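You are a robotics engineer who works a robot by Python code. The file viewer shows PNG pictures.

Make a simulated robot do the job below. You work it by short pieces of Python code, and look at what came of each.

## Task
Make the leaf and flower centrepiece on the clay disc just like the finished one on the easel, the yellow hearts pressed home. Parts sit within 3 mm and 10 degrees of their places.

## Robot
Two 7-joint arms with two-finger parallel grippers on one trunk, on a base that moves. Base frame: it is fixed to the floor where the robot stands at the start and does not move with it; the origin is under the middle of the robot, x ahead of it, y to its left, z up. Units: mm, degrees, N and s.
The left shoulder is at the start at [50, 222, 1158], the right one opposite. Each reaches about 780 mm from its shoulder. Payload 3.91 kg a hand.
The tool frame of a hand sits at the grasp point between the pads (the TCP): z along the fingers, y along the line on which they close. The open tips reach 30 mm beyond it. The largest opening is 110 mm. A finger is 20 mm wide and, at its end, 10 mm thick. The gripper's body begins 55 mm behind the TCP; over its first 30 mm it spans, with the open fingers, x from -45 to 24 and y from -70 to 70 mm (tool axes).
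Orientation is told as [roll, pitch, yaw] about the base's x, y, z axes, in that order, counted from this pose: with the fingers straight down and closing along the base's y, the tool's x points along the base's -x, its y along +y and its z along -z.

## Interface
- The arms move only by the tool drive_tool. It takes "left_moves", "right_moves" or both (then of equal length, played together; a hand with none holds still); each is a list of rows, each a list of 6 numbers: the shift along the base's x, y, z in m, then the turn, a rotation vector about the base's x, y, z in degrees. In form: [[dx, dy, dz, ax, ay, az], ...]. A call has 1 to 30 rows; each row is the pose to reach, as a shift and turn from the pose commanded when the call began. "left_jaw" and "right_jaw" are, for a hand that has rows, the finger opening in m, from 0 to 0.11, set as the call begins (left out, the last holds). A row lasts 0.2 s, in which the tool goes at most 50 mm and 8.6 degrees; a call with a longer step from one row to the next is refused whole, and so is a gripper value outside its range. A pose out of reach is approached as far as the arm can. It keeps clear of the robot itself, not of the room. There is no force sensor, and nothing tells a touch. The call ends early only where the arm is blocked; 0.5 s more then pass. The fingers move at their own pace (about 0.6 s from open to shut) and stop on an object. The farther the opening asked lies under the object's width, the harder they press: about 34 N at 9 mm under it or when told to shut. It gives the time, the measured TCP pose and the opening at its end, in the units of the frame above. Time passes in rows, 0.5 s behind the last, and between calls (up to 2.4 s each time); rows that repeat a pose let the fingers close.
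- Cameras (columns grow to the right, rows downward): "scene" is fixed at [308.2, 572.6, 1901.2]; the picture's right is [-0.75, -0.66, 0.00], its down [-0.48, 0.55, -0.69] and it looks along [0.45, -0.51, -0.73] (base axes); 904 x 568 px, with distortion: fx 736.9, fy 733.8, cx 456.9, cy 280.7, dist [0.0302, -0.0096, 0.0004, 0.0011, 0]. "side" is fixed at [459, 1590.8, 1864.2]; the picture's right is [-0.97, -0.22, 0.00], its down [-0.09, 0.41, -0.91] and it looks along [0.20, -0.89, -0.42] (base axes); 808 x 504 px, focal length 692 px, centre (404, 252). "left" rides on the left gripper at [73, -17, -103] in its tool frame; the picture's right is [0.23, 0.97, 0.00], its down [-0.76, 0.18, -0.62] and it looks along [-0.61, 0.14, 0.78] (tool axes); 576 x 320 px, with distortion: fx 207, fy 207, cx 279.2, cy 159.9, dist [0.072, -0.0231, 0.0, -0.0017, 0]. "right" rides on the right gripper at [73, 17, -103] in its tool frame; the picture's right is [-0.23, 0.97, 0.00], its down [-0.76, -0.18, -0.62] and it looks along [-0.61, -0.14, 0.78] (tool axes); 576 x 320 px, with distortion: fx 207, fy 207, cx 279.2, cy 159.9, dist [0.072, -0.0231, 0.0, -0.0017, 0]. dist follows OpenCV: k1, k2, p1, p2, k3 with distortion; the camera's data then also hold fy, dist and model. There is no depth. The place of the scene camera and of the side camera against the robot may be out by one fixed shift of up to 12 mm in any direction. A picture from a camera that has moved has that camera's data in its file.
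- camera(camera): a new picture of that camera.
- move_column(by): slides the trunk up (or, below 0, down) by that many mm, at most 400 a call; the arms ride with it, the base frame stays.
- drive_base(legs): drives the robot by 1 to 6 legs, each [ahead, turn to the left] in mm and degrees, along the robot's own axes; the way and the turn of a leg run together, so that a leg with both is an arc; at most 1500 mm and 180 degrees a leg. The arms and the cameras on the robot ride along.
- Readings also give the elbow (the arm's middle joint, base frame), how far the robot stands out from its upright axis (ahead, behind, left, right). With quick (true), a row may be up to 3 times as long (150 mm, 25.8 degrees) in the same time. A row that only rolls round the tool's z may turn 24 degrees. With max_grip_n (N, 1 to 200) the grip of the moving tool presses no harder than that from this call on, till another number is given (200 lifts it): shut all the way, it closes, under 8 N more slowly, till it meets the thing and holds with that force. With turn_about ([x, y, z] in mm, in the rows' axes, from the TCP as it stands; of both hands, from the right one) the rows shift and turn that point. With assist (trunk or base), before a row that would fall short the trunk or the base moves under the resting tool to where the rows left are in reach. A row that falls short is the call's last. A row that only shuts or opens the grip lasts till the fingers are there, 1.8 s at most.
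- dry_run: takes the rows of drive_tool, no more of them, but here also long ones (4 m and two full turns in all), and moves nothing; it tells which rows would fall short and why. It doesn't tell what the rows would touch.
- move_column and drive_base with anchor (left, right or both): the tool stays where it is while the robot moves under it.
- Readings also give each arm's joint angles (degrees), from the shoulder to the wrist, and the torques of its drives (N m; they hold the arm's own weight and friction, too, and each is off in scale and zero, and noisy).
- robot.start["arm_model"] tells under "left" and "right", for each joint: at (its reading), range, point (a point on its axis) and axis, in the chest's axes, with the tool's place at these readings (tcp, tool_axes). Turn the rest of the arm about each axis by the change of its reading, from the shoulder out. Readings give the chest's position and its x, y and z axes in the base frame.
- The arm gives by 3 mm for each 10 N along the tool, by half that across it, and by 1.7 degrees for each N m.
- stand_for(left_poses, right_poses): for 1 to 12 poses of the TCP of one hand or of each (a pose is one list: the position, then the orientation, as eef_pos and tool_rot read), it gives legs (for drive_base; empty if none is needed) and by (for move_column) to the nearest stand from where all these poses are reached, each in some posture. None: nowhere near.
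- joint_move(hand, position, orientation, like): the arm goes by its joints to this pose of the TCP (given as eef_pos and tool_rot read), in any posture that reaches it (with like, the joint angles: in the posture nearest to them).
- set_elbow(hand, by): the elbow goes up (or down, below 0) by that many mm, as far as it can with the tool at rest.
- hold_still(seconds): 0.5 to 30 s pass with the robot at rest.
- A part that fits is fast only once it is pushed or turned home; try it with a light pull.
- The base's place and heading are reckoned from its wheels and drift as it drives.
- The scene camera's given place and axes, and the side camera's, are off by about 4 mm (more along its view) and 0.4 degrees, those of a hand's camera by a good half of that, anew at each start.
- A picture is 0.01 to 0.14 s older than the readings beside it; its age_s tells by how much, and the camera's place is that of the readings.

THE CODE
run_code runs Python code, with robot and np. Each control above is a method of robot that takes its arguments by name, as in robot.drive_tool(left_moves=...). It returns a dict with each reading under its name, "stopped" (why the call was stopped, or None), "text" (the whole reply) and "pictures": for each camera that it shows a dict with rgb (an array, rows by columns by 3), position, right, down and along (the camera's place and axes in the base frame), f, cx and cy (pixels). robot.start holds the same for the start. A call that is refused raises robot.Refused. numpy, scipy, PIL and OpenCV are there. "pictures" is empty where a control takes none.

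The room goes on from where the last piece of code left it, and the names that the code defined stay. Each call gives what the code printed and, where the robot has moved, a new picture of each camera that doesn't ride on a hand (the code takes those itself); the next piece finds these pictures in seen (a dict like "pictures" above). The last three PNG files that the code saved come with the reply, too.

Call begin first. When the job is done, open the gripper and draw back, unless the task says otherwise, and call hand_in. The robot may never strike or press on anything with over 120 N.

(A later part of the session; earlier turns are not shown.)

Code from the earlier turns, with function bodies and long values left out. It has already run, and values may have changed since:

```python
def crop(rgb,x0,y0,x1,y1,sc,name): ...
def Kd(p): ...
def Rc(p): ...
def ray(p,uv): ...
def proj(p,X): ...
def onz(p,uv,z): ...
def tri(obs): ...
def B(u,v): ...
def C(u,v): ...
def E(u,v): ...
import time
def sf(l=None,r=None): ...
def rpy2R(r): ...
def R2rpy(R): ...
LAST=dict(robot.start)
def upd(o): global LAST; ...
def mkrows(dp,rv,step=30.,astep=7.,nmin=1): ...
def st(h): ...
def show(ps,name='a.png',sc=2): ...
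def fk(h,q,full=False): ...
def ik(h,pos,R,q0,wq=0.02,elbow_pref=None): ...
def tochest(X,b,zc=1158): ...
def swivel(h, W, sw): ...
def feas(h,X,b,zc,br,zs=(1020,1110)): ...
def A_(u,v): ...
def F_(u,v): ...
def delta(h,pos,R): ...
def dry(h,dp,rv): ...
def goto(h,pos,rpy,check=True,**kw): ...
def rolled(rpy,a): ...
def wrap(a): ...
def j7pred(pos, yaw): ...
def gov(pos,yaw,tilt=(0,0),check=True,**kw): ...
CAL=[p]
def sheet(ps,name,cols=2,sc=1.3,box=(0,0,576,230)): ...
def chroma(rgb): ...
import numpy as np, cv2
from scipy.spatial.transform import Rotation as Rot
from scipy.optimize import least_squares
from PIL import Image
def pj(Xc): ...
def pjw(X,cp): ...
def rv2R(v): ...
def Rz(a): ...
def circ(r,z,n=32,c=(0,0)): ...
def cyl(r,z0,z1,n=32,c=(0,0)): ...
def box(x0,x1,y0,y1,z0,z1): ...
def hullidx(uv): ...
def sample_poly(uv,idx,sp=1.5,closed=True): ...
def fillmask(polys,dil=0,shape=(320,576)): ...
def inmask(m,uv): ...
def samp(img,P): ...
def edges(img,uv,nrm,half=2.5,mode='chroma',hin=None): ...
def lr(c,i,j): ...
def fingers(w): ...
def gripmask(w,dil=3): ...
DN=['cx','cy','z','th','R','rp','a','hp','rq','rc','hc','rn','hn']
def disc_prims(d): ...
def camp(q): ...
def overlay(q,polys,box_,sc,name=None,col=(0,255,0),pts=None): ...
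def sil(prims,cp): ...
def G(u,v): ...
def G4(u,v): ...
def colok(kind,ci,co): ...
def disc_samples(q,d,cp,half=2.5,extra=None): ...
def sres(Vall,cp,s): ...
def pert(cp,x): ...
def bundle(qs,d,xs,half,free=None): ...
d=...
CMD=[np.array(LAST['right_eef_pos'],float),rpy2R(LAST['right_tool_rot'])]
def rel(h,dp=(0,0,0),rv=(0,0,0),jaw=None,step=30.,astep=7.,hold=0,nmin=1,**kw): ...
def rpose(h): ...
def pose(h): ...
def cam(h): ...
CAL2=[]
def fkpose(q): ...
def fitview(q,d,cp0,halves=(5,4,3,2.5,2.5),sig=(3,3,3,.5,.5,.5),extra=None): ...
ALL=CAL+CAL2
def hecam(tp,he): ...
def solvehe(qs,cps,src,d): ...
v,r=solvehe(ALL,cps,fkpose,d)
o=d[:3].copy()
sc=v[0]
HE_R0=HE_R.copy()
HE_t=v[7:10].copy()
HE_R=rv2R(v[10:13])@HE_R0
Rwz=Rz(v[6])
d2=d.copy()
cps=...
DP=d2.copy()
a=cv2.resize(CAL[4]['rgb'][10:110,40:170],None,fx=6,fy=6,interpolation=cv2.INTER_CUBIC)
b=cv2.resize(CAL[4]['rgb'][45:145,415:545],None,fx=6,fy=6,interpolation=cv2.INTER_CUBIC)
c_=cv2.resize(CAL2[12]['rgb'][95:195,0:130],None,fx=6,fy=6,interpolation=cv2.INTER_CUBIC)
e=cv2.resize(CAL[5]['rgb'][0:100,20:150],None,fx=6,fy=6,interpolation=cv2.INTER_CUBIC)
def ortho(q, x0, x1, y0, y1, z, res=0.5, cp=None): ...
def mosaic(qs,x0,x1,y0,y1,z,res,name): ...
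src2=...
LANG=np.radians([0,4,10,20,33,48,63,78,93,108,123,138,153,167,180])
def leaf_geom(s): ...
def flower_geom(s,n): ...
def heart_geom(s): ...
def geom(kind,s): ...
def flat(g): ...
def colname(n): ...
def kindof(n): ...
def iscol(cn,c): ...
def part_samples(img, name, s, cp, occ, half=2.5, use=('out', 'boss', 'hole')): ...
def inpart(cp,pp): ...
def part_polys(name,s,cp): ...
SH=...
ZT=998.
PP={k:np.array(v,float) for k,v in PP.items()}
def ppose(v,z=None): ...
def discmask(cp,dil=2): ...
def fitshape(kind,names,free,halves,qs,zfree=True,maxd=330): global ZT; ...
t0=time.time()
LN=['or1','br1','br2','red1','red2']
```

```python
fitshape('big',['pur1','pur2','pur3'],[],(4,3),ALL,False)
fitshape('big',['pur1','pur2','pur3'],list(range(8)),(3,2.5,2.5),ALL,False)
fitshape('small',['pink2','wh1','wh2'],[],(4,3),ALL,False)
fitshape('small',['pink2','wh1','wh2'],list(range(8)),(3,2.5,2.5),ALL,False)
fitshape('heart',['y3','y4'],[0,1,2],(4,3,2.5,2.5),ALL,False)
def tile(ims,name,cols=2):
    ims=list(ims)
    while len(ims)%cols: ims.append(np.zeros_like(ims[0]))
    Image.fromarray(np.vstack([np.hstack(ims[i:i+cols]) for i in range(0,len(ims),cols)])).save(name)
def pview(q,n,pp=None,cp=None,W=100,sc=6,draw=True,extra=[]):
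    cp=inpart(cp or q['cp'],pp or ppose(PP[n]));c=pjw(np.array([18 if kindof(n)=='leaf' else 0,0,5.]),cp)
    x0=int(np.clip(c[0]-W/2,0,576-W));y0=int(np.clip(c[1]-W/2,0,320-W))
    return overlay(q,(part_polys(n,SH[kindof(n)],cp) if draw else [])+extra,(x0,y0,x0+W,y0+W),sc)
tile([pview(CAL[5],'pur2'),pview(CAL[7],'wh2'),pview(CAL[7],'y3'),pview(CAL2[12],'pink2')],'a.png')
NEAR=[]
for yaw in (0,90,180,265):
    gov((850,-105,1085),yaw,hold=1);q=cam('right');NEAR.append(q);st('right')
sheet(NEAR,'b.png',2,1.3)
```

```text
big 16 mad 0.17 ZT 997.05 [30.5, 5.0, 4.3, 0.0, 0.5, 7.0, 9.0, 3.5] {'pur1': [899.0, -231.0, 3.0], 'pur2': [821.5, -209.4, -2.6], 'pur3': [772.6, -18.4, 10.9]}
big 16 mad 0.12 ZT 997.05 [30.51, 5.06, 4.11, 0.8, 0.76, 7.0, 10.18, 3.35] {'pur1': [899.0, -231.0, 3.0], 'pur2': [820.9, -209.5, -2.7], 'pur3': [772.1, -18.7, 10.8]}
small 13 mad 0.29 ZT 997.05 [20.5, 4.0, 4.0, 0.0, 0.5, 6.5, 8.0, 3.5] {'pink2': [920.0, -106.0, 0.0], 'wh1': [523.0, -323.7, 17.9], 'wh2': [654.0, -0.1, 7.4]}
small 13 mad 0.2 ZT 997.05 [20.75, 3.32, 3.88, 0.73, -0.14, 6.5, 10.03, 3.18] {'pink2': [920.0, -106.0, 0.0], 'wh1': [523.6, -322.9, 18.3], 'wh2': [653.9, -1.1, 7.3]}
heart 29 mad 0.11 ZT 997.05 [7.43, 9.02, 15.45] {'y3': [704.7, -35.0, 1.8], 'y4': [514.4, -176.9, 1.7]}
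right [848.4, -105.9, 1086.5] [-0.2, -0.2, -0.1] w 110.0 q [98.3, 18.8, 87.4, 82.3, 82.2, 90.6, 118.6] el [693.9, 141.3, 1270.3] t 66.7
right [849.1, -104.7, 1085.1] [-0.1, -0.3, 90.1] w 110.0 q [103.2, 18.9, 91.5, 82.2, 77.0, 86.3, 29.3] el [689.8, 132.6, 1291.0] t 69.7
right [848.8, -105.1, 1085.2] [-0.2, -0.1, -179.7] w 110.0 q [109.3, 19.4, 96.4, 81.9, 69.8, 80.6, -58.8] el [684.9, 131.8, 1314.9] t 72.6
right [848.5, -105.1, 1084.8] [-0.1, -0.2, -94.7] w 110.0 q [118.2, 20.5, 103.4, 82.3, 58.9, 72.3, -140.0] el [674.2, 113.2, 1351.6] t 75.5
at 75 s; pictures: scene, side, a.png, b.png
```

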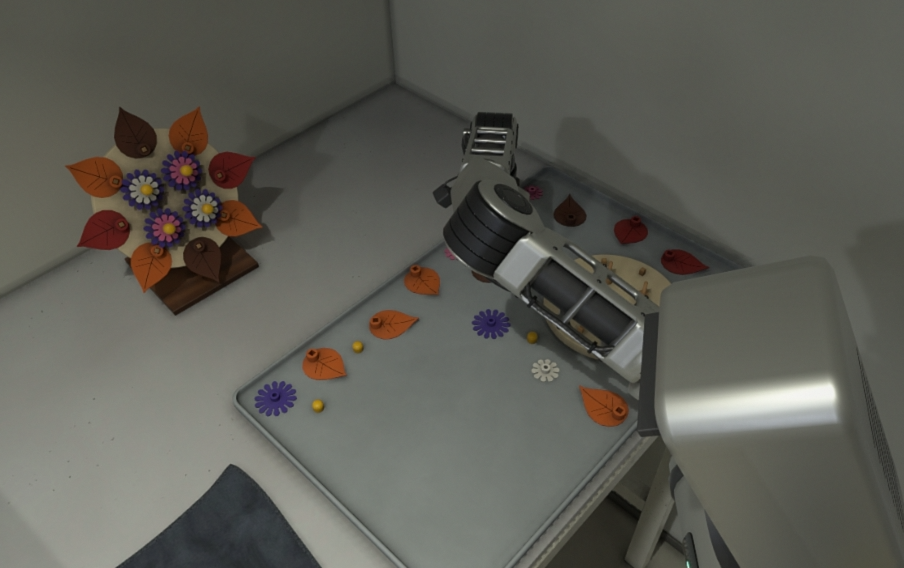

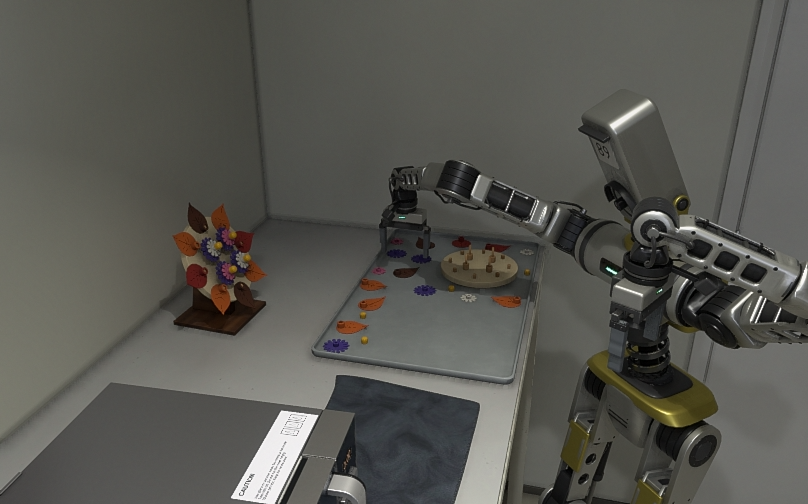

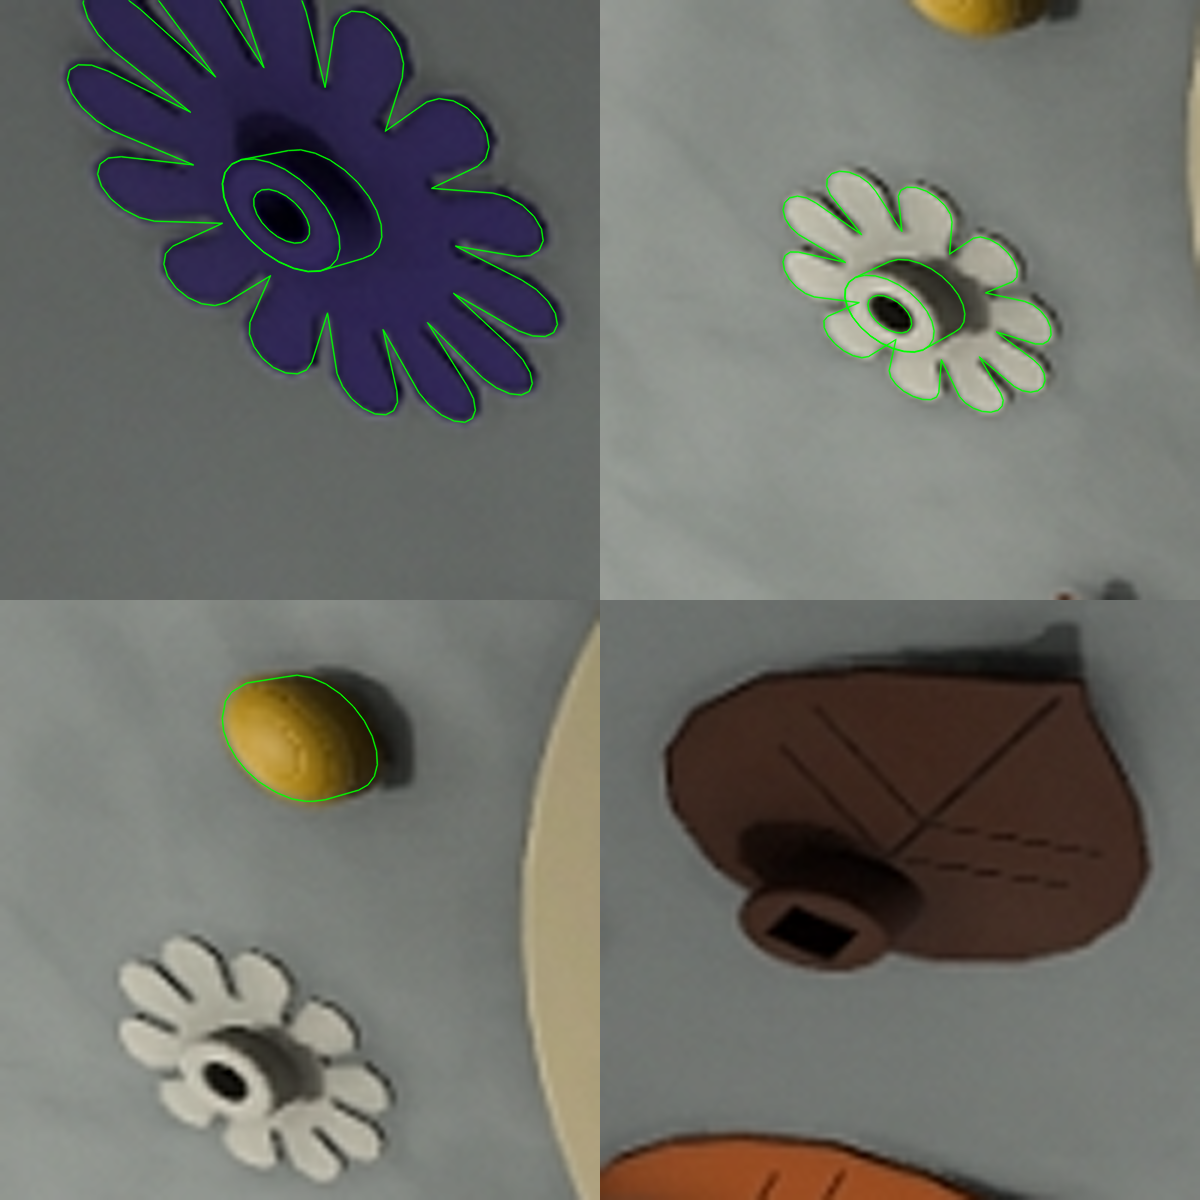

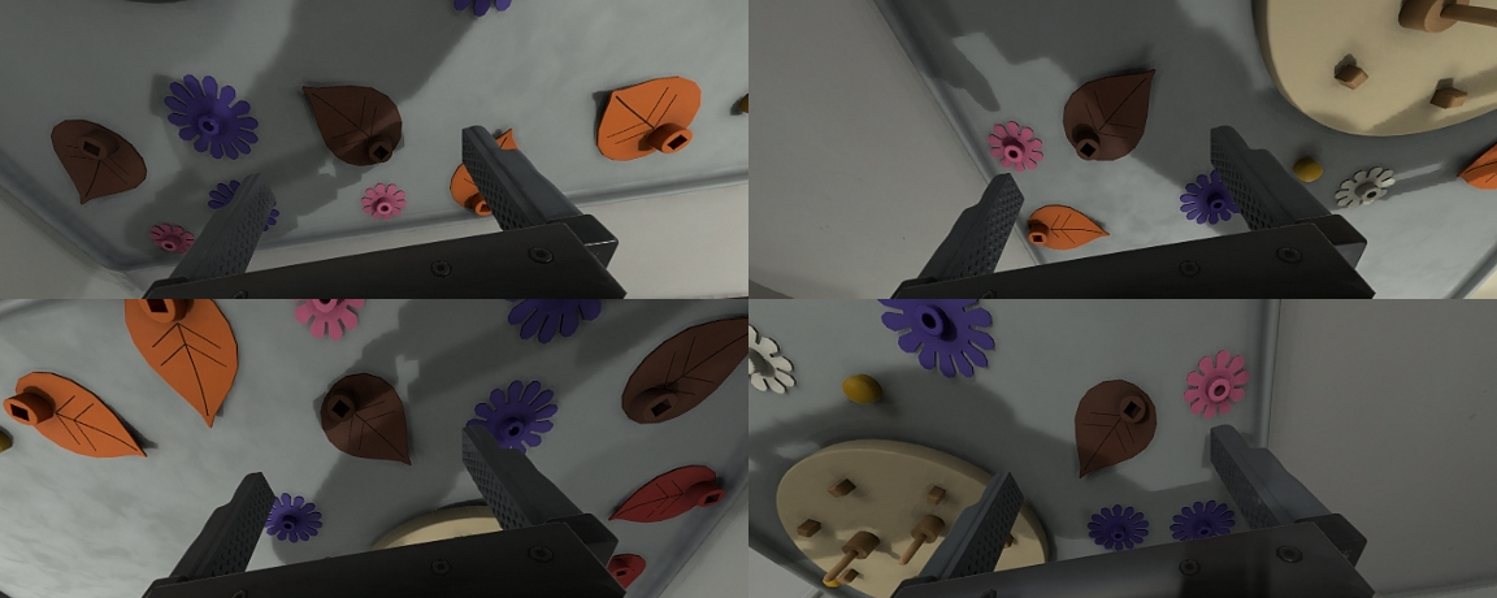

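```python
def solve_blocks(x0,blocks,priors,iters=4,c=0.5):
    # blocks: (idx, fun(subvector)->res px); priors: (idx, fun->res normalised)
    x=x0.copy()
    for it in range(iters):
        H=np.eye(len(x))*1e-4;g=np.zeros(len(x));allr=[]
        for robust,lst in((True,blocks),(False,priors)):
            for idx,fun in lst:
                xi=x[idx];r=fun(xi);J=np.empty((len(r),len(idx)))
                for j in range(len(idx)):
                    e=xi.copy();e[j]+=1e-3;J[:,j]=(fun(e)-r)/1e-3
                w=(1/(1+(r/c)**2)/0.6**2) if robust else np.ones(len(r))
                if robust: allr.append(r)
                H[np.ix_(idx,idx)]+=J.T@(J*w[:,None]);g[idx]+=J.T@(w*r)
        x-=np.linalg.solve(H,g)
    return x,(np.concatenate(allr) if allr else np.zeros(1)),H
def rdiff(Ra,Rb): return np.degrees(Rot.from_matrix(Ra@Rb.T).as_rotvec())
def fullbundle(qs,half,shapes=True,maxd=360,iters=3):
    global ZT,DP,HE_t,HE_R
    names=list(PP);x=[];I={}
    def addp(k,v): I[k]=np.arange(len(x),len(x)+len(v));x.extend(v)
    addp('disc',DP);addp('ZT',[ZT]);addp('he',np.zeros(6));addp('W',np.zeros(2))
    for k in SH: addp(k,SH[k])
    for n in names: addp(n,PP[n])
    for i,q in enumerate(qs): addp(i,np.zeros(6))
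    x=np.array(x);B=[];Pr=[]
    for i,q in enumerate(qs):
        cp=q['cp'];occ=gripmask(q['w'])|discmask(cp)
        s=disc_samples(q,DP,cp,half)
        if len(s)>20: B.append((np.r_[I[i],I['disc']],lambda v,cp=cp,s=s:sres(np.vstack([V for k,V in disc_prims(v[6:])]),pert(cp,v[:6]),s)))
        for n in names:
            c=inpart(cp,ppose(PP[n]));k=kindof(n)
            if np.linalg.norm(c[0])>maxd or c[0][2]/np.linalg.norm(c[0])<0.5: continue
            s=part_samples(q['f32'],n,SH[k],c,occ,half)
            if len(s)>15: B.append((np.r_[I[i],I[n],I['ZT'],I[k]],lambda v,cp=cp,s=s,k=k:sres(flat(geom(k,v[10:])),inpart(pert(cp,v[:6]),ppose(v[6:9],v[9])),s)))
        def pr(v,cp=cp,tp=fkpose(q)):
            Rw=rv2R([v[12],v[13],0]);o=np.array([650,-165,1017.])
            c=pert(cp,v[:6]);h=hecam((o+Rw@(tp[0]-o),Rw@tp[1]),(HE_t+v[6:9],rv2R(v[9:12])@HE_R));return np.r_[(c[0]-h[0])/0.6,rdiff(c[1],h[1])/0.12]
        Pr.append((np.r_[I[i],I['he'],I['W']],pr))
    for k in list(SH)+['disc']: Pr.append((I[k],lambda v,v0=x[I[k]].copy():(v-v0)*(0.3 if shapes else 100)))
    for n in names: Pr.append((I[n],lambda v,v0=x[I[n]].copy():(v-v0)*0.2))
    Pr.append((I['he'],lambda v:v*np.array([.2,.2,3,.5,.5,.5])))
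    x,r,H=solve_blocks(x,B,Pr,iters)
    DP=x[I['disc']];ZT=x[I['ZT']][0];HE_t=HE_t+x[I['he']][:3];HE_R=rv2R(x[I['he']][3:])@HE_R
    for k in SH: SH[k]=x[I[k]]
    for n in names: PP[n]=x[I[n]]
    for i,q in enumerate(qs): q['cp']=pert(q['cp'],x[I[i]])
    print('blocks',len(B),'n',len(r),'mad',np.median(abs(r)).round(3),'W',x[I['W']].round(2).tolist(),'HE',HE_t.round(2).tolist(),rdiff(HE_R,HE_R0).round(2).tolist())
    return x[I['W']]
for q in NEAR: q['cp']=hecam(fkpose(q),(HE_t,HE_R));q['f32']=q['rgb'].astype(float)
PP['pink2'][2]=0
t0=time.time()
fullbundle(ALL+NEAR,4,False,iters=2);fullbundle(ALL+NEAR,3,False,iters=2)
for h in (2.5,2.5): Wt=fullbundle(ALL+NEAR,h)
print(time.time()-t0,dict(zip(DN,DP.round(2).tolist())),ZT)
for k in SH: print(k,SH[k].round(2).tolist())
print({n:PP[n].round(1).tolist() for n in PP})
tile([pview(q,'br2') for q in NEAR]+[pview(NEAR[1],'pink2'),pview(NEAR[0],'pur2')],'a.png',3)
```

```text
blocks 183 n 29602 mad 0.142 W [0.0, 0.02] HE [75.75, 19.79, -105.3] [0.01, -0.42, 0.32]
blocks 184 n 29830 mad 0.123 W [0.02, -0.0] HE [75.58, 19.74, -105.4] [-0.0, -0.39, 0.32]
blocks 184 n 29745 mad 0.11 W [-0.03, -0.01] HE [75.71, 19.69, -105.33] [0.0, -0.37, 0.22]
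blocks 183 n 29598 mad 0.11 W [-0.03, -0.01] HE [75.72, 19.68, -105.26] [0.0, -0.37, 0.2]
42.92164492607117 {'cx': 647.45, 'cy': -165.83, 'z': 1015.55, 'th': 43.4, 'R': 107.18, 'rp': 83.04, 'a': 7.64, 'hp': 10.84, 'rq': 46.05, 'rc': 8.9, 'hc': 16.3, 'rn': 2.88, 'hn': 43.35} 995.8941751084451
leaf [51.58, 44.76, 40.05, 35.65, 32.59, 30.47, 30.11, 29.6, 29.82, 29.75, 29.73, 29.58, 29.88, 29.59, 29.26, 8.42, 31.55, 0.74, 8.58, 13.97, 8.54]
big [30.64, 4.93, 4.08, 0.47, 0.77, 7.0, 9.93, 3.31]
small [20.86, 3.1, 3.8, 0.45, 0.01, 7.19, 9.85, 3.24]
heart [7.48, 9.3, 14.98]
{'or1': [529.0, -5.0, 0.3], 'or2': [938.9, -18.2, 167.1], 'or3': [907.9, 104.8, -132.3], 'or4': [930.0, 209.0, -175.0], 'br1': [818.5, -294.2, -52.7], 'br2': [866.8, -95.6, -143.7], 'red1': [727.5, -363.8, 99.8], 'red2': [638.4, -327.4, -165.7], 'pur1': [900.8, -229.1, 14.0], 'pur2': [822.0, -209.1, -2.5], 'pur3': [773.0, -17.1, 10.8], 'pur4': [914.0, 290.0, 10.0], 'pink1': [920.6, -314.9, -13.5], 'pink2': [922.9, -103.1, -0.3], 'wh1': [523.6, -323.4, 18.6], 'wh2': [653.6, 0.0, 7.3], 'y1': [857.0, 258.0, 0.0], 'y2': [893.0, 150.0, 0.0], 'y3': [704.7, -34.0, 1.1], 'y4': [513.8, -177.0, 2.7]}
at 75 s; pictures: a.png
```

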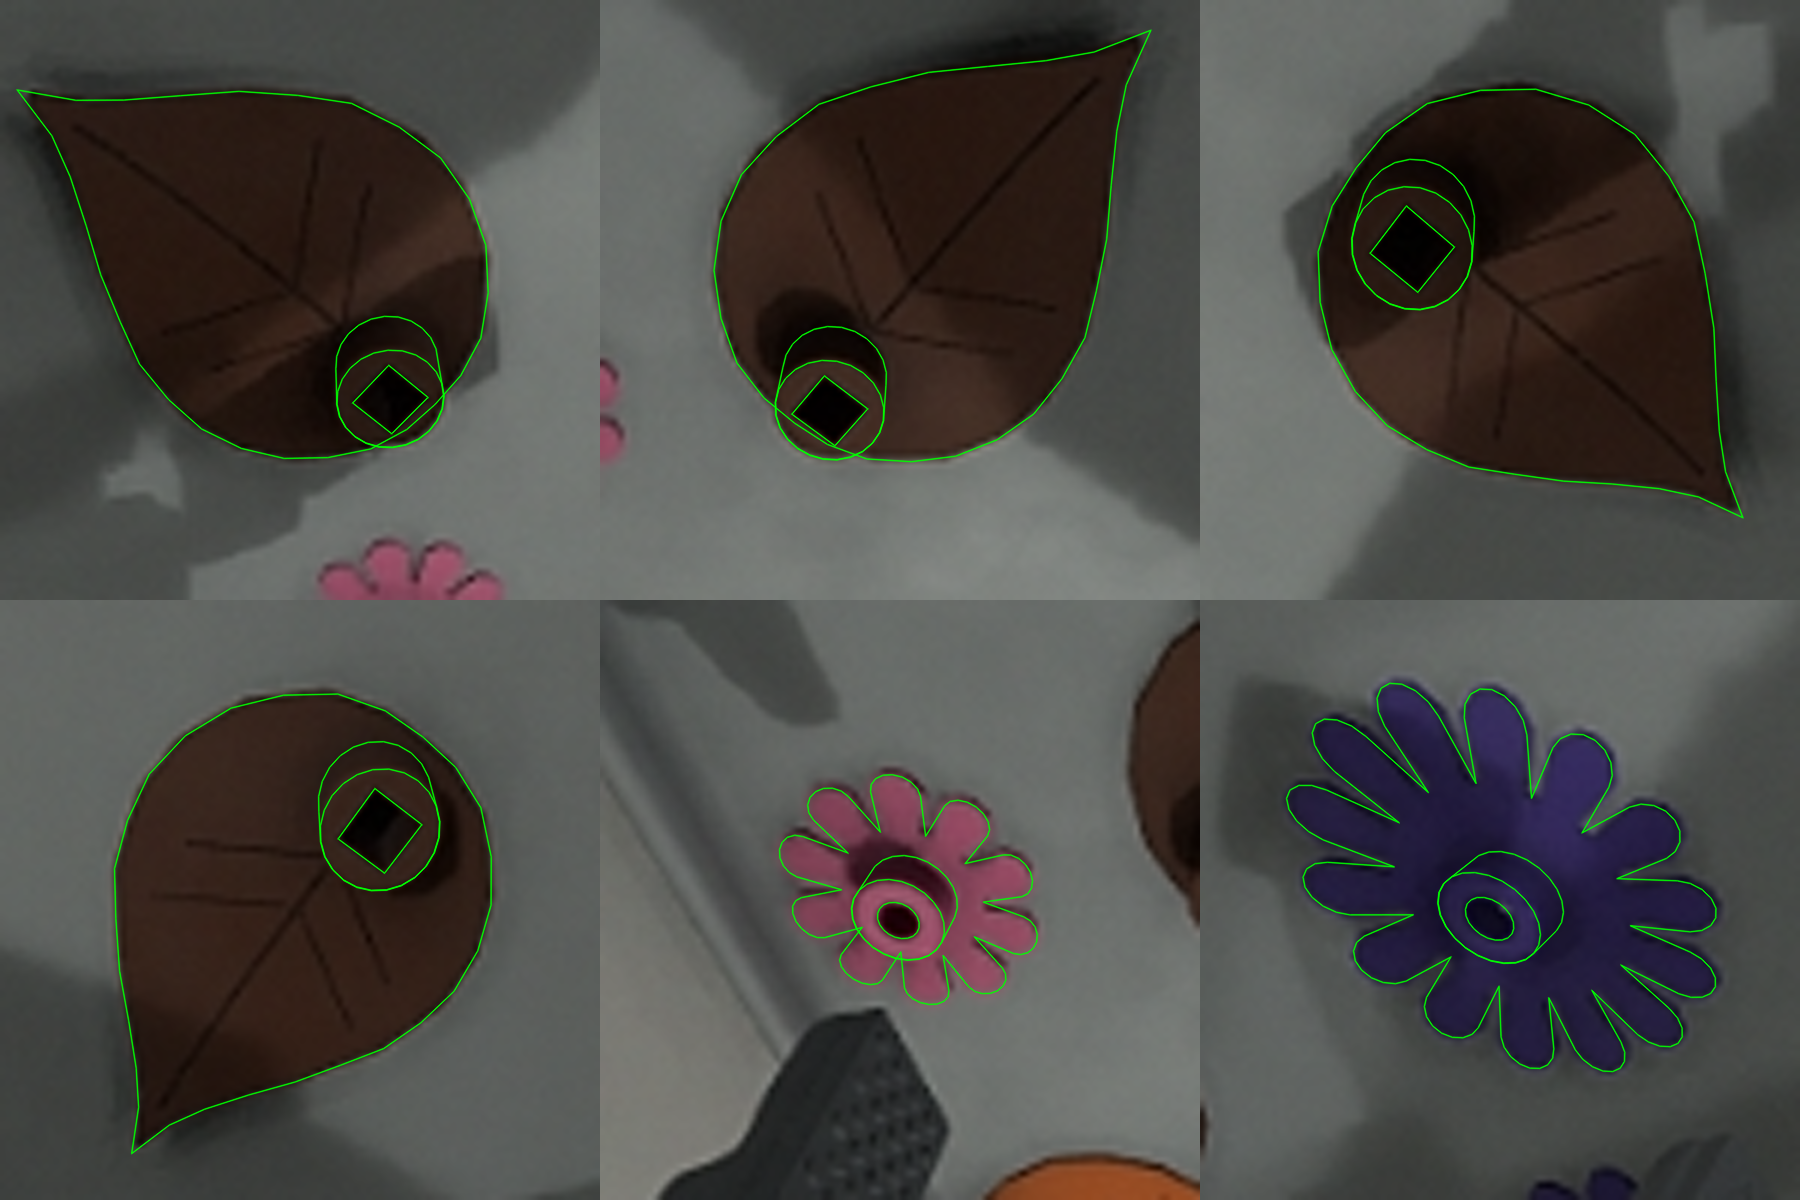

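```python
gov((740,130,1100),60,hold=1);st('right')
FP=[]
for w in (110,70,40,17,5):
    rel('right',jaw=w,hold=4);q=cam('right');FP.append(q);print(q['w'])
tile([overlay(q,sil([(0,V) for V in fingers(q['w'])[::2]],(HE_t,HE_R)),(170,80,410,190),3.6) for q in FP],'a.png',2)
crop(FP[3]['rgb'],240,90,340,190,9,'b.png')
```

```text
right [737.5, 128.9, 1099.9] [-0.3, -0.2, 60.1] w 110.0 q [136.4, -19.7, 127.7, 116.8, 54.2, 59.0, 87.8] el [513.7, 251.5, 1428.7] t 83.7
110.0
70.2
39.8
16.9
4.2
at 90 s; pictures: scene, side, a.png, b.png
```

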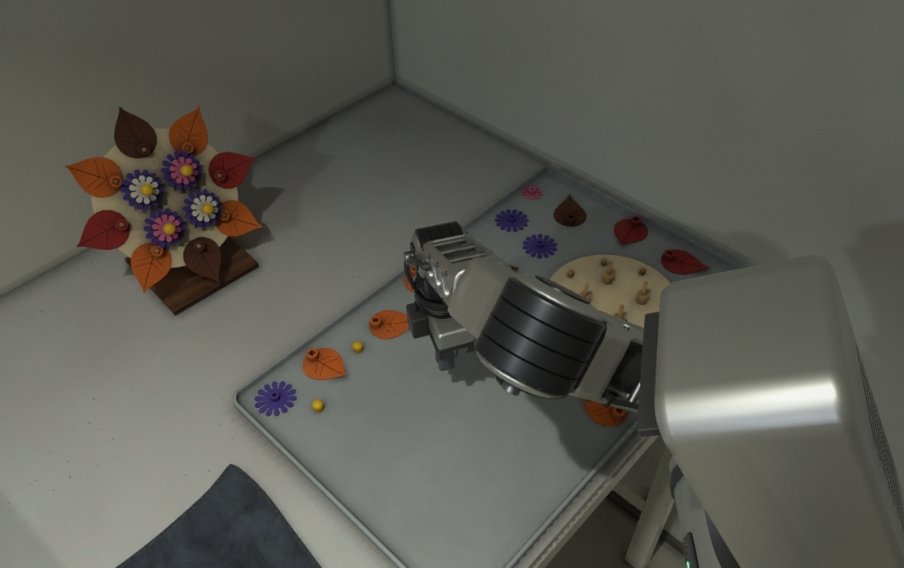

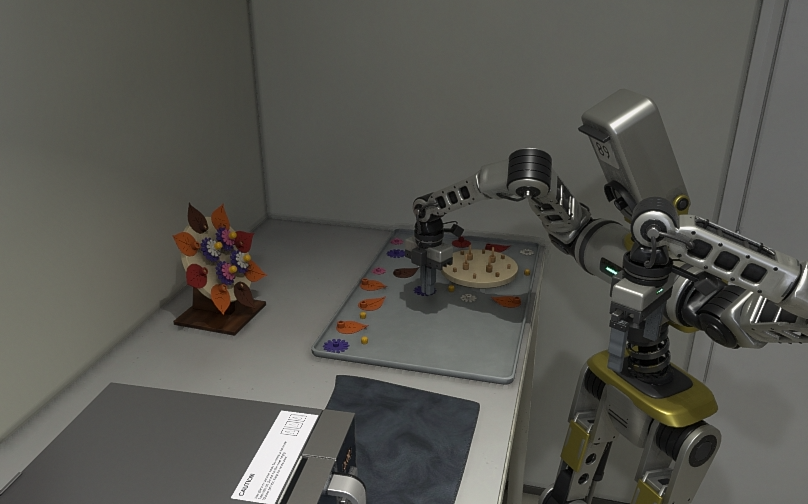

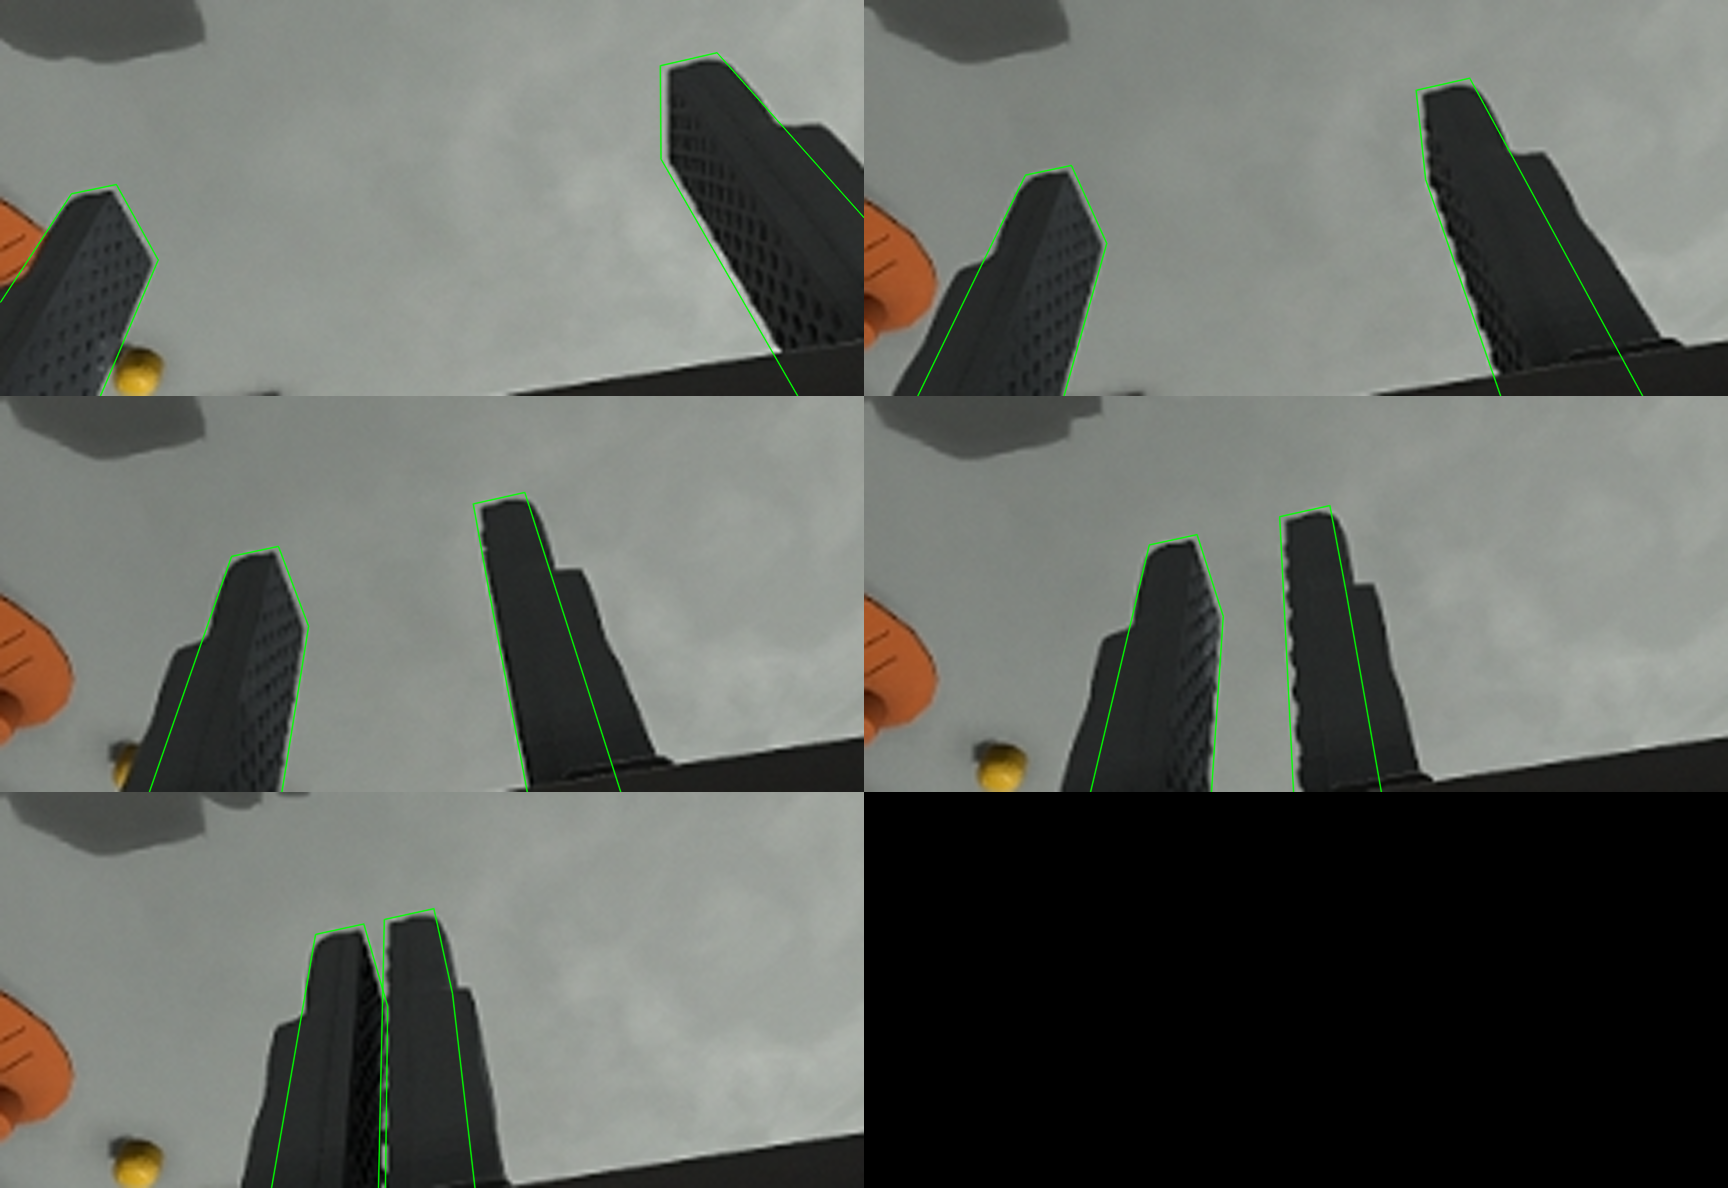

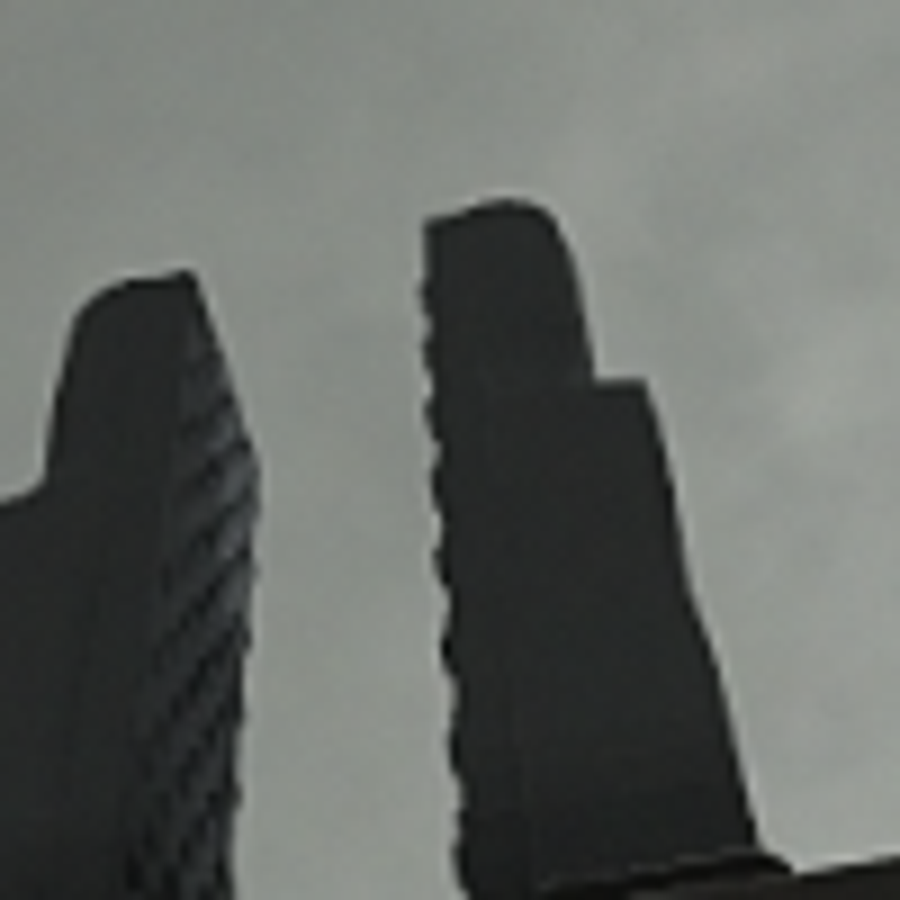

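```python
def fsegs(v,w):
    zt,x0,xw,y0,g=v;o=[]
    for s in(1,-1):
        y=y0+s*(w/2+g)
        vis=(s*y>s*HE_t[1]+4)
        if vis:
            o.append(([x0+xw-2,y,zt],[x0-xw+2,y,zt]));o.append(([x0-xw,y,zt-3],[x0-xw,y,zt-35]))
        elif s*y<s*HE_t[1]-2: o.append(([x0+xw,y,zt-3],[x0+xw,y,zt-45]))
        o.append(([x0+xw,y+s*1,zt],[x0+xw,y+s*5,zt]))
    return np.array(o,float)
fv=np.array([28,0,10,0,0.]);hc=(HE_t,HE_R)
for half in (4,3,2.5):
    data=[]
    for q in FP:
        sg=fsegs(fv,q['w']);img=q['rgb'].astype(float)
        for i,(a,b) in enumerate(sg):
            ua,ub=pjw(a,hc),pjw(b,hc);n_=max(4,int(np.linalg.norm(ub-ua)));f=np.linspace(0,1,n_)[:,None]
            P=pjw(a*(1-f)+b*f,hc);dd=(ub-ua)/np.linalg.norm(ub-ua);n=np.tile([dd[1],-dd[0]],(n_,1))
            t,con,ci,co=edges(img,P,n,half,'lum');k=con>60
            data.append((q['w'],i,f[k],n[k],(P+n*t[:,None])[k]))
    def ff(v):
        r=[]
        for w,i,f,n,P in data:
            a,b=fsegs(v,w)[i];r.append(((pjw(a*(1-f)+b*f,hc)-P)*n).sum(1))
        return np.concatenate(r)
    s=least_squares(ff,fv,loss='soft_l1',f_scale=0.3);fv=s.x;print(fv.round(2).tolist(),np.std(s.fun))
```

```text
Traceback (most recent call last):
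  File "code29", line 27, in <module>
    s=least_squares(ff,fv,loss='soft_l1',f_scale=0.3);fv=s.x;print(fv.round(2).tolist(),np.std(s.fun))
  File "code29", line 25, in ff
    a,b=fsegs(v,w)[i];r.append(((pjw(a*(1-f)+b*f,hc)-P)*n).sum(1))
        ~~~~~~~~~~^^^
IndexError: index 4 is out of bounds for axis 0 with size 4
at 90 s; pictures: none, as the robot has not moved
```

```python
def fsegs(v,w):
    zt,x0,xw,y0,g=v;o=[]
    for s in(1,-1):
        y=y0+s*(w/2+g);yn=s*w/2
        if s*yn>s*HE_t[1]+4:
            o.append(([x0+xw-2,y,zt],[x0-xw+2,y,zt]));o.append(([x0-xw,y,zt-3],[x0-xw,y,zt-35]))
        elif s*yn<s*HE_t[1]-2: o.append(([x0+xw,y,zt-3],[x0+xw,y,zt-45]))
        o.append(([x0+xw,y+s*1,zt],[x0+xw,y+s*5,zt]))
    return np.array(o,float)
fv=np.array([28,0,10,0,0.])
for half in (4,3,2.5):
    data=[]
    for q in FP:
        sg=fsegs(fv,q['w']);img=q['rgb'].astype(float)
        for i,(a,b) in enumerate(sg):
            ua,ub=pjw(a,hc),pjw(b,hc);n_=max(4,int(np.linalg.norm(ub-ua)));f=np.linspace(0,1,n_)[:,None]
            P=pjw(a*(1-f)+b*f,hc);dd=(ub-ua)/np.linalg.norm(ub-ua);n=np.tile([dd[1],-dd[0]],(n_,1))
            t,con,ci,co=edges(img,P,n,half,'lum');k=con>60
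            data.append((q['w'],i,f[k],n[k],(P+n*t[:,None])[k]))
    s=least_squares(ff,fv,loss='soft_l1',f_scale=0.3);fv=s.x;print(fv.round(2).tolist(),np.std(s.fun))
```

```text
[28.26, 0.21, 9.7, 0.16, 0.7] 0.38790027511275854
[28.19, 0.3, 9.7, 0.17, 0.68] 0.22830301613285348
[28.18, 0.3, 9.7, 0.17, 0.68] 0.23074490596983951
at 90 s; pictures: none, as the robot has not moved
```

```python
ZTIP=28.5
def fingers(w):
    o=[]
    for s in(1,-1):
        o.append(box(-9.5,10,s*(w/2+0.6),s*(w/2+11),-60,28.3));o.append(box(-10,10.5,s*(w/2+0.6),s*(w/2+17),-60,2))
        o.append(box(-10,10.5,s*(w/2+0.6),s*(w/2+20),-60,-20))
    return o
def gripmask(w,dil=2):
    polys=[np.array([[75,275],[115,214],[432,169],[452,162],[478,184],[576,300],[576,320],[0,320]],float)]
    for V in fingers(w):
        uv=pjw(V,(HE_t,HE_R));polys.append(uv[hullidx(uv)])
    return fillmask(polys,dil)
def comp(a,b): return (a[0]+a[1]@b[0],a[1]@b[1])
def inv(a): return (-a[1].T@a[0],a[1].T)
def yawof(R): return np.degrees(np.arctan2(R[1,0],R[0,0]))
TC=[np.zeros(3),np.eye(3)]      # map <- robot's reckoned frame
PLACED={}                        # name -> pose in the disc's frame
HELD=[None,None]                 # name, pose in tool frame
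def discpose(): return (DP[:3].copy(),Rz(DP[3]))
def worldpose(n): return comp(discpose(),PLACED[n]) if n in PLACED else ppose(PP[n])
def partmask(n,cp,dil=2):
    g=geom(kindof(n),SH[kindof(n)]);V=flat(g)
    if ((V-cp[0])@cp[1])[:,2].min()<20: return np.zeros((320,576),np.uint8)
    uv=pjw(g['boss'],cp);P=[uv[hullidx(uv)]]
    if 'top' in g: P+= [pjw(g['top'],cp),pjw(g['bot'],cp)]
    return fillmask(P,dil)
def heldmask(dil=3):
    return partmask(HELD[0],inpart((HE_t,HE_R),HELD[1]),dil) if HELD[0] else np.zeros((320,576),np.uint8)
def prior_cp(q): return comp(TC,hecam(fkpose(q),(HE_t,HE_R)))
def postmask(cp): return fillmask(sil([p for p in disc_prims(DP) if p[0] in('col','pin')],cp),2)
def pin_samples(q,cp,half,occ):
    # upper ends of the pins against any background
    out=[];pr=disc_prims(DP);off=np.r_[0,np.cumsum([len(V) for k,V in pr])]
    for i,(k,V) in enumerate(pr):
        if k!='pin': continue
        kk=(i-10)//2
        on=[n for n in PLACED if kindof(n)!='leaf' and np.linalg.norm(PLACED[n][0][:2]-(Rz(90*kk)@[DP[8],0,0])[:2])<10]
        if not on or any(kindof(n)=='heart' for n in on): continue
        ztop=DP[2]+max(PLACED[n][0][2] for n in on)+10
        uv=pjw(V,cp);a,b,f,n=sample_poly(uv,hullidx(uv),0.7);P=uv[a]*(1-f[:,None])+uv[b]*f[:,None];z=V[a,2]*(1-f)+V[b,2]*f
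        ok=(z>ztop+2)&~inmask(occ,P)&~inmask(occ,P+2*n)
        if not ok.any(): continue
        a,b,f,n,P=a[ok],b[ok],f[ok],n[ok],P[ok]
        t,con,ci,co=edges(q['f32'],P,n,half,'chroma',2.0)
        ok=(con>4)&(lr(ci,0,1)>0.2)&(lr(ci,0,1)<0.55)&(lr(ci,1,2)>0.2)&((lr(co,1,2)<0.15)|(lr(co,0,1)<0.15))
        out.append(np.c_[a+off[i],b+off[i],f,n,P+n*t[:,None],np.full(len(a),i)][ok])
    return np.vstack(out) if out else np.zeros((0,8))
def zrank(n): return worldpose(n)[0][2]
def obj_samples(q,cp,half,names,disc):
    base=gripmask(q['w'])|heldmask();res={}
    pm={n:partmask(n,inpart(cp,worldpose(n))) for n in PLACED}
    allp=np.zeros_like(base)
    for m in pm.values(): allp|=m
    if disc:
        hm=np.zeros_like(base)
        for n in pm:
            if kindof(n)=='heart': hm|=pm[n]
        s=np.vstack([disc_samples(q,DP,cp,half,base|allp),pin_samples(q,cp,half,base|hm)])
        if len(s)>10: res['disc']=s
    dm=discmask(cp);po=postmask(cp)
    for n in names:
        c=inpart(cp,worldpose(n))
        if np.linalg.norm(c[0])>330 or c[0][2]/np.linalg.norm(c[0])<0.45: continue
        if n in PLACED:
            occ=base.copy()
            for m in pm:
                if zrank(m)>zrank(n)+4: occ|=pm[m]
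            if kindof(n)=='leaf': occ|=po
            s=part_samples(q['f32'],n,SH[kindof(n)],c,occ,half,('out',) )
        else: s=part_samples(q['f32'],n,SH[kindof(n)],c,base|dm|allp,half)
        if len(s)>15: res[n]=s
    return res
def locate(q,mode='all',free=(),halves=(4,3,2.5,2.5),sig=(2,2,1.5,.15,.15,.4),setTC=True,cp0=None,verbose=True,fsig=5.):
    # mode 'disc': disc and placed parts only; 'tray': tray parts only; 'all'
    q['f32']=q['rgb'].astype(float);cp0=cp0 or prior_cp(q);cp=cp0
    tray=[n for n in PP if n not in PLACED and n!=HELD[0]]
    names={'disc':list(PLACED),'tray':tray,'all':list(PLACED)+tray}[mode]
    names=names+[n for n in free if n not in names]
    x=np.zeros(6+3*len(free));base={n:worldpose(n) for n in free}
    def fp(n,v): return (base[n][0]+[v[0],v[1],0],Rz(v[2])@base[n][1])
    for half in halves:
        ss=obj_samples(q,cp,half,names,mode!='tray');B=[];Pr=[(np.arange(6),lambda v:v/np.array(sig))]
        for n,s in ss.items():
            if n=='disc':
                V=np.vstack([V for k,V in disc_prims(DP)]);B.append((np.arange(6),lambda v,V=V,s=s:sres(V,pert(cp0,v),s)))
            elif n in free:
                j=6+3*free.index(n);V=flat(geom(kindof(n),SH[kindof(n)]))
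                B.append((np.r_[0:6,j:j+3],lambda v,V=V,s=s,n=n:sres(V,inpart(pert(cp0,v[:6]),fp(n,v[6:])),s)))
            else:
                wp=worldpose(n);V=flat(geom(kindof(n),SH[kindof(n)]))@wp[1].T+wp[0];B.append((np.arange(6),lambda v,V=V,s=s:sres(V,pert(cp0,v),s)))
        for j in range(len(free)): Pr.append((np.arange(6+3*j,9+3*j),lambda v:v/fsig))
        x,r,H=solve_blocks(x,B,Pr,4,c=0.5 if half<3.5 else half/3);cp=pert(cp0,x[:6])
        for j,n in enumerate(free):
            w=fp(n,x[6+3*j:9+3*j])
            if n in PLACED: PLACED[n]=comp(inv(discpose()),w)
            else: PP[n]=np.array([w[0][0],w[0][1],yawof(w[1])])
    q['cp']=cp;q['tool']=comp(cp,inv((HE_t,HE_R)));q['ss']=ss;q['mad']=float(np.median(abs(r)));q['n']=len(r);q['dx']=x
    if setTC and len(r)>150:
        tp=fkpose(q);R=Rz(yawof(TC[1])+0.5*x[5]);TC[1]=R;TC[0]=q['tool'][0]-R@tp[0]
    if verbose: print(' loc n=%d mad=%.2f dx=%s'%(len(r),q['mad'],x.round(2).tolist()),list(ss))
    return cp
def scene_polys(q):
    cp=q['cp'];o=sil(disc_prims(DP),cp)
    for n in PP:
        if n==HELD[0]: continue
        c=inpart(cp,worldpose(n))
        if ((np.zeros(3)-c[0])@c[1])[2]>60 and np.linalg.norm(c[0])<400: o+=part_polys(n,SH[kindof(n)],c)
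    if HELD[0]: o+=part_polys(HELD[0],SH[kindof(HELD[0])],inpart((HE_t,HE_R),HELD[1]))
    return o
def view(q,box_=(140,0,440,200),sc=4,draw=True): return overlay(q,scene_polys(q) if draw else [],box_,sc)
def save(im,name): Image.fromarray(im).save(name)
def toolnow():
    q=dict(q=LAST['right_joint angles'],chest=(np.array(LAST['chest position']),np.array(LAST['chest axes']).T));return comp(TC,fkpose(q))
def mgo(pos,yaw,tilt=(0,0),**kw):
    # go to a pose given in the map's frame, from the present best estimate of the tool
    t=toolnow();off=CMD[0]-TC[1].T@(t[0]-TC[0])
    return gov(TC[1].T@(np.array(pos,float)-TC[0])+np.clip(off,-3,3),yaw-yawof(TC[1]),tilt,**kw)
def nudge(dp,rv=(0,0,0),**kw):
    kw.setdefault('hold',1);kw.setdefault('step',10.)
    return rel('right',TC[1].T@np.array(dp,float),TC[1].T@np.array(rv,float),**kw)
n='br2';v=PP[n]
mgo((v[0],v[1],ZT+ZTIP+60),v[2],jaw=30,hold=1);st('right')
q=cam('right');locate(q,'all',[n]);print(q['tool'][0],R2rpy(q['tool'][1]),PP[n])
save(view(q,(0,0,576,220),2.5),'a.png')
```

```text
right [867.9, -95.4, 1085.1] [-0.2, -0.1, -143.8] w 29.8 q [149.7, 36.9, 131.5, 77.2, 2.4, 56.7, -55.8] el [631.1, -12.2, 1419.0] t 96.3
 loc n=852 mad=0.13 dx=[-1.56, -0.05, -1.0, 0.03, -0.13, -0.12, -0.04, 0.11, 0.0] ['or2', 'or3', 'br2', 'pur1', 'pur2', 'pur3', 'pink1', 'pink2', 'y3']
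[ 865.9  -95.4 1085.1] [  -0.1    0.  -143.7] [ 866.7  -95.5 -143.7]
at 96 s; pictures: scene, side, a.png
```

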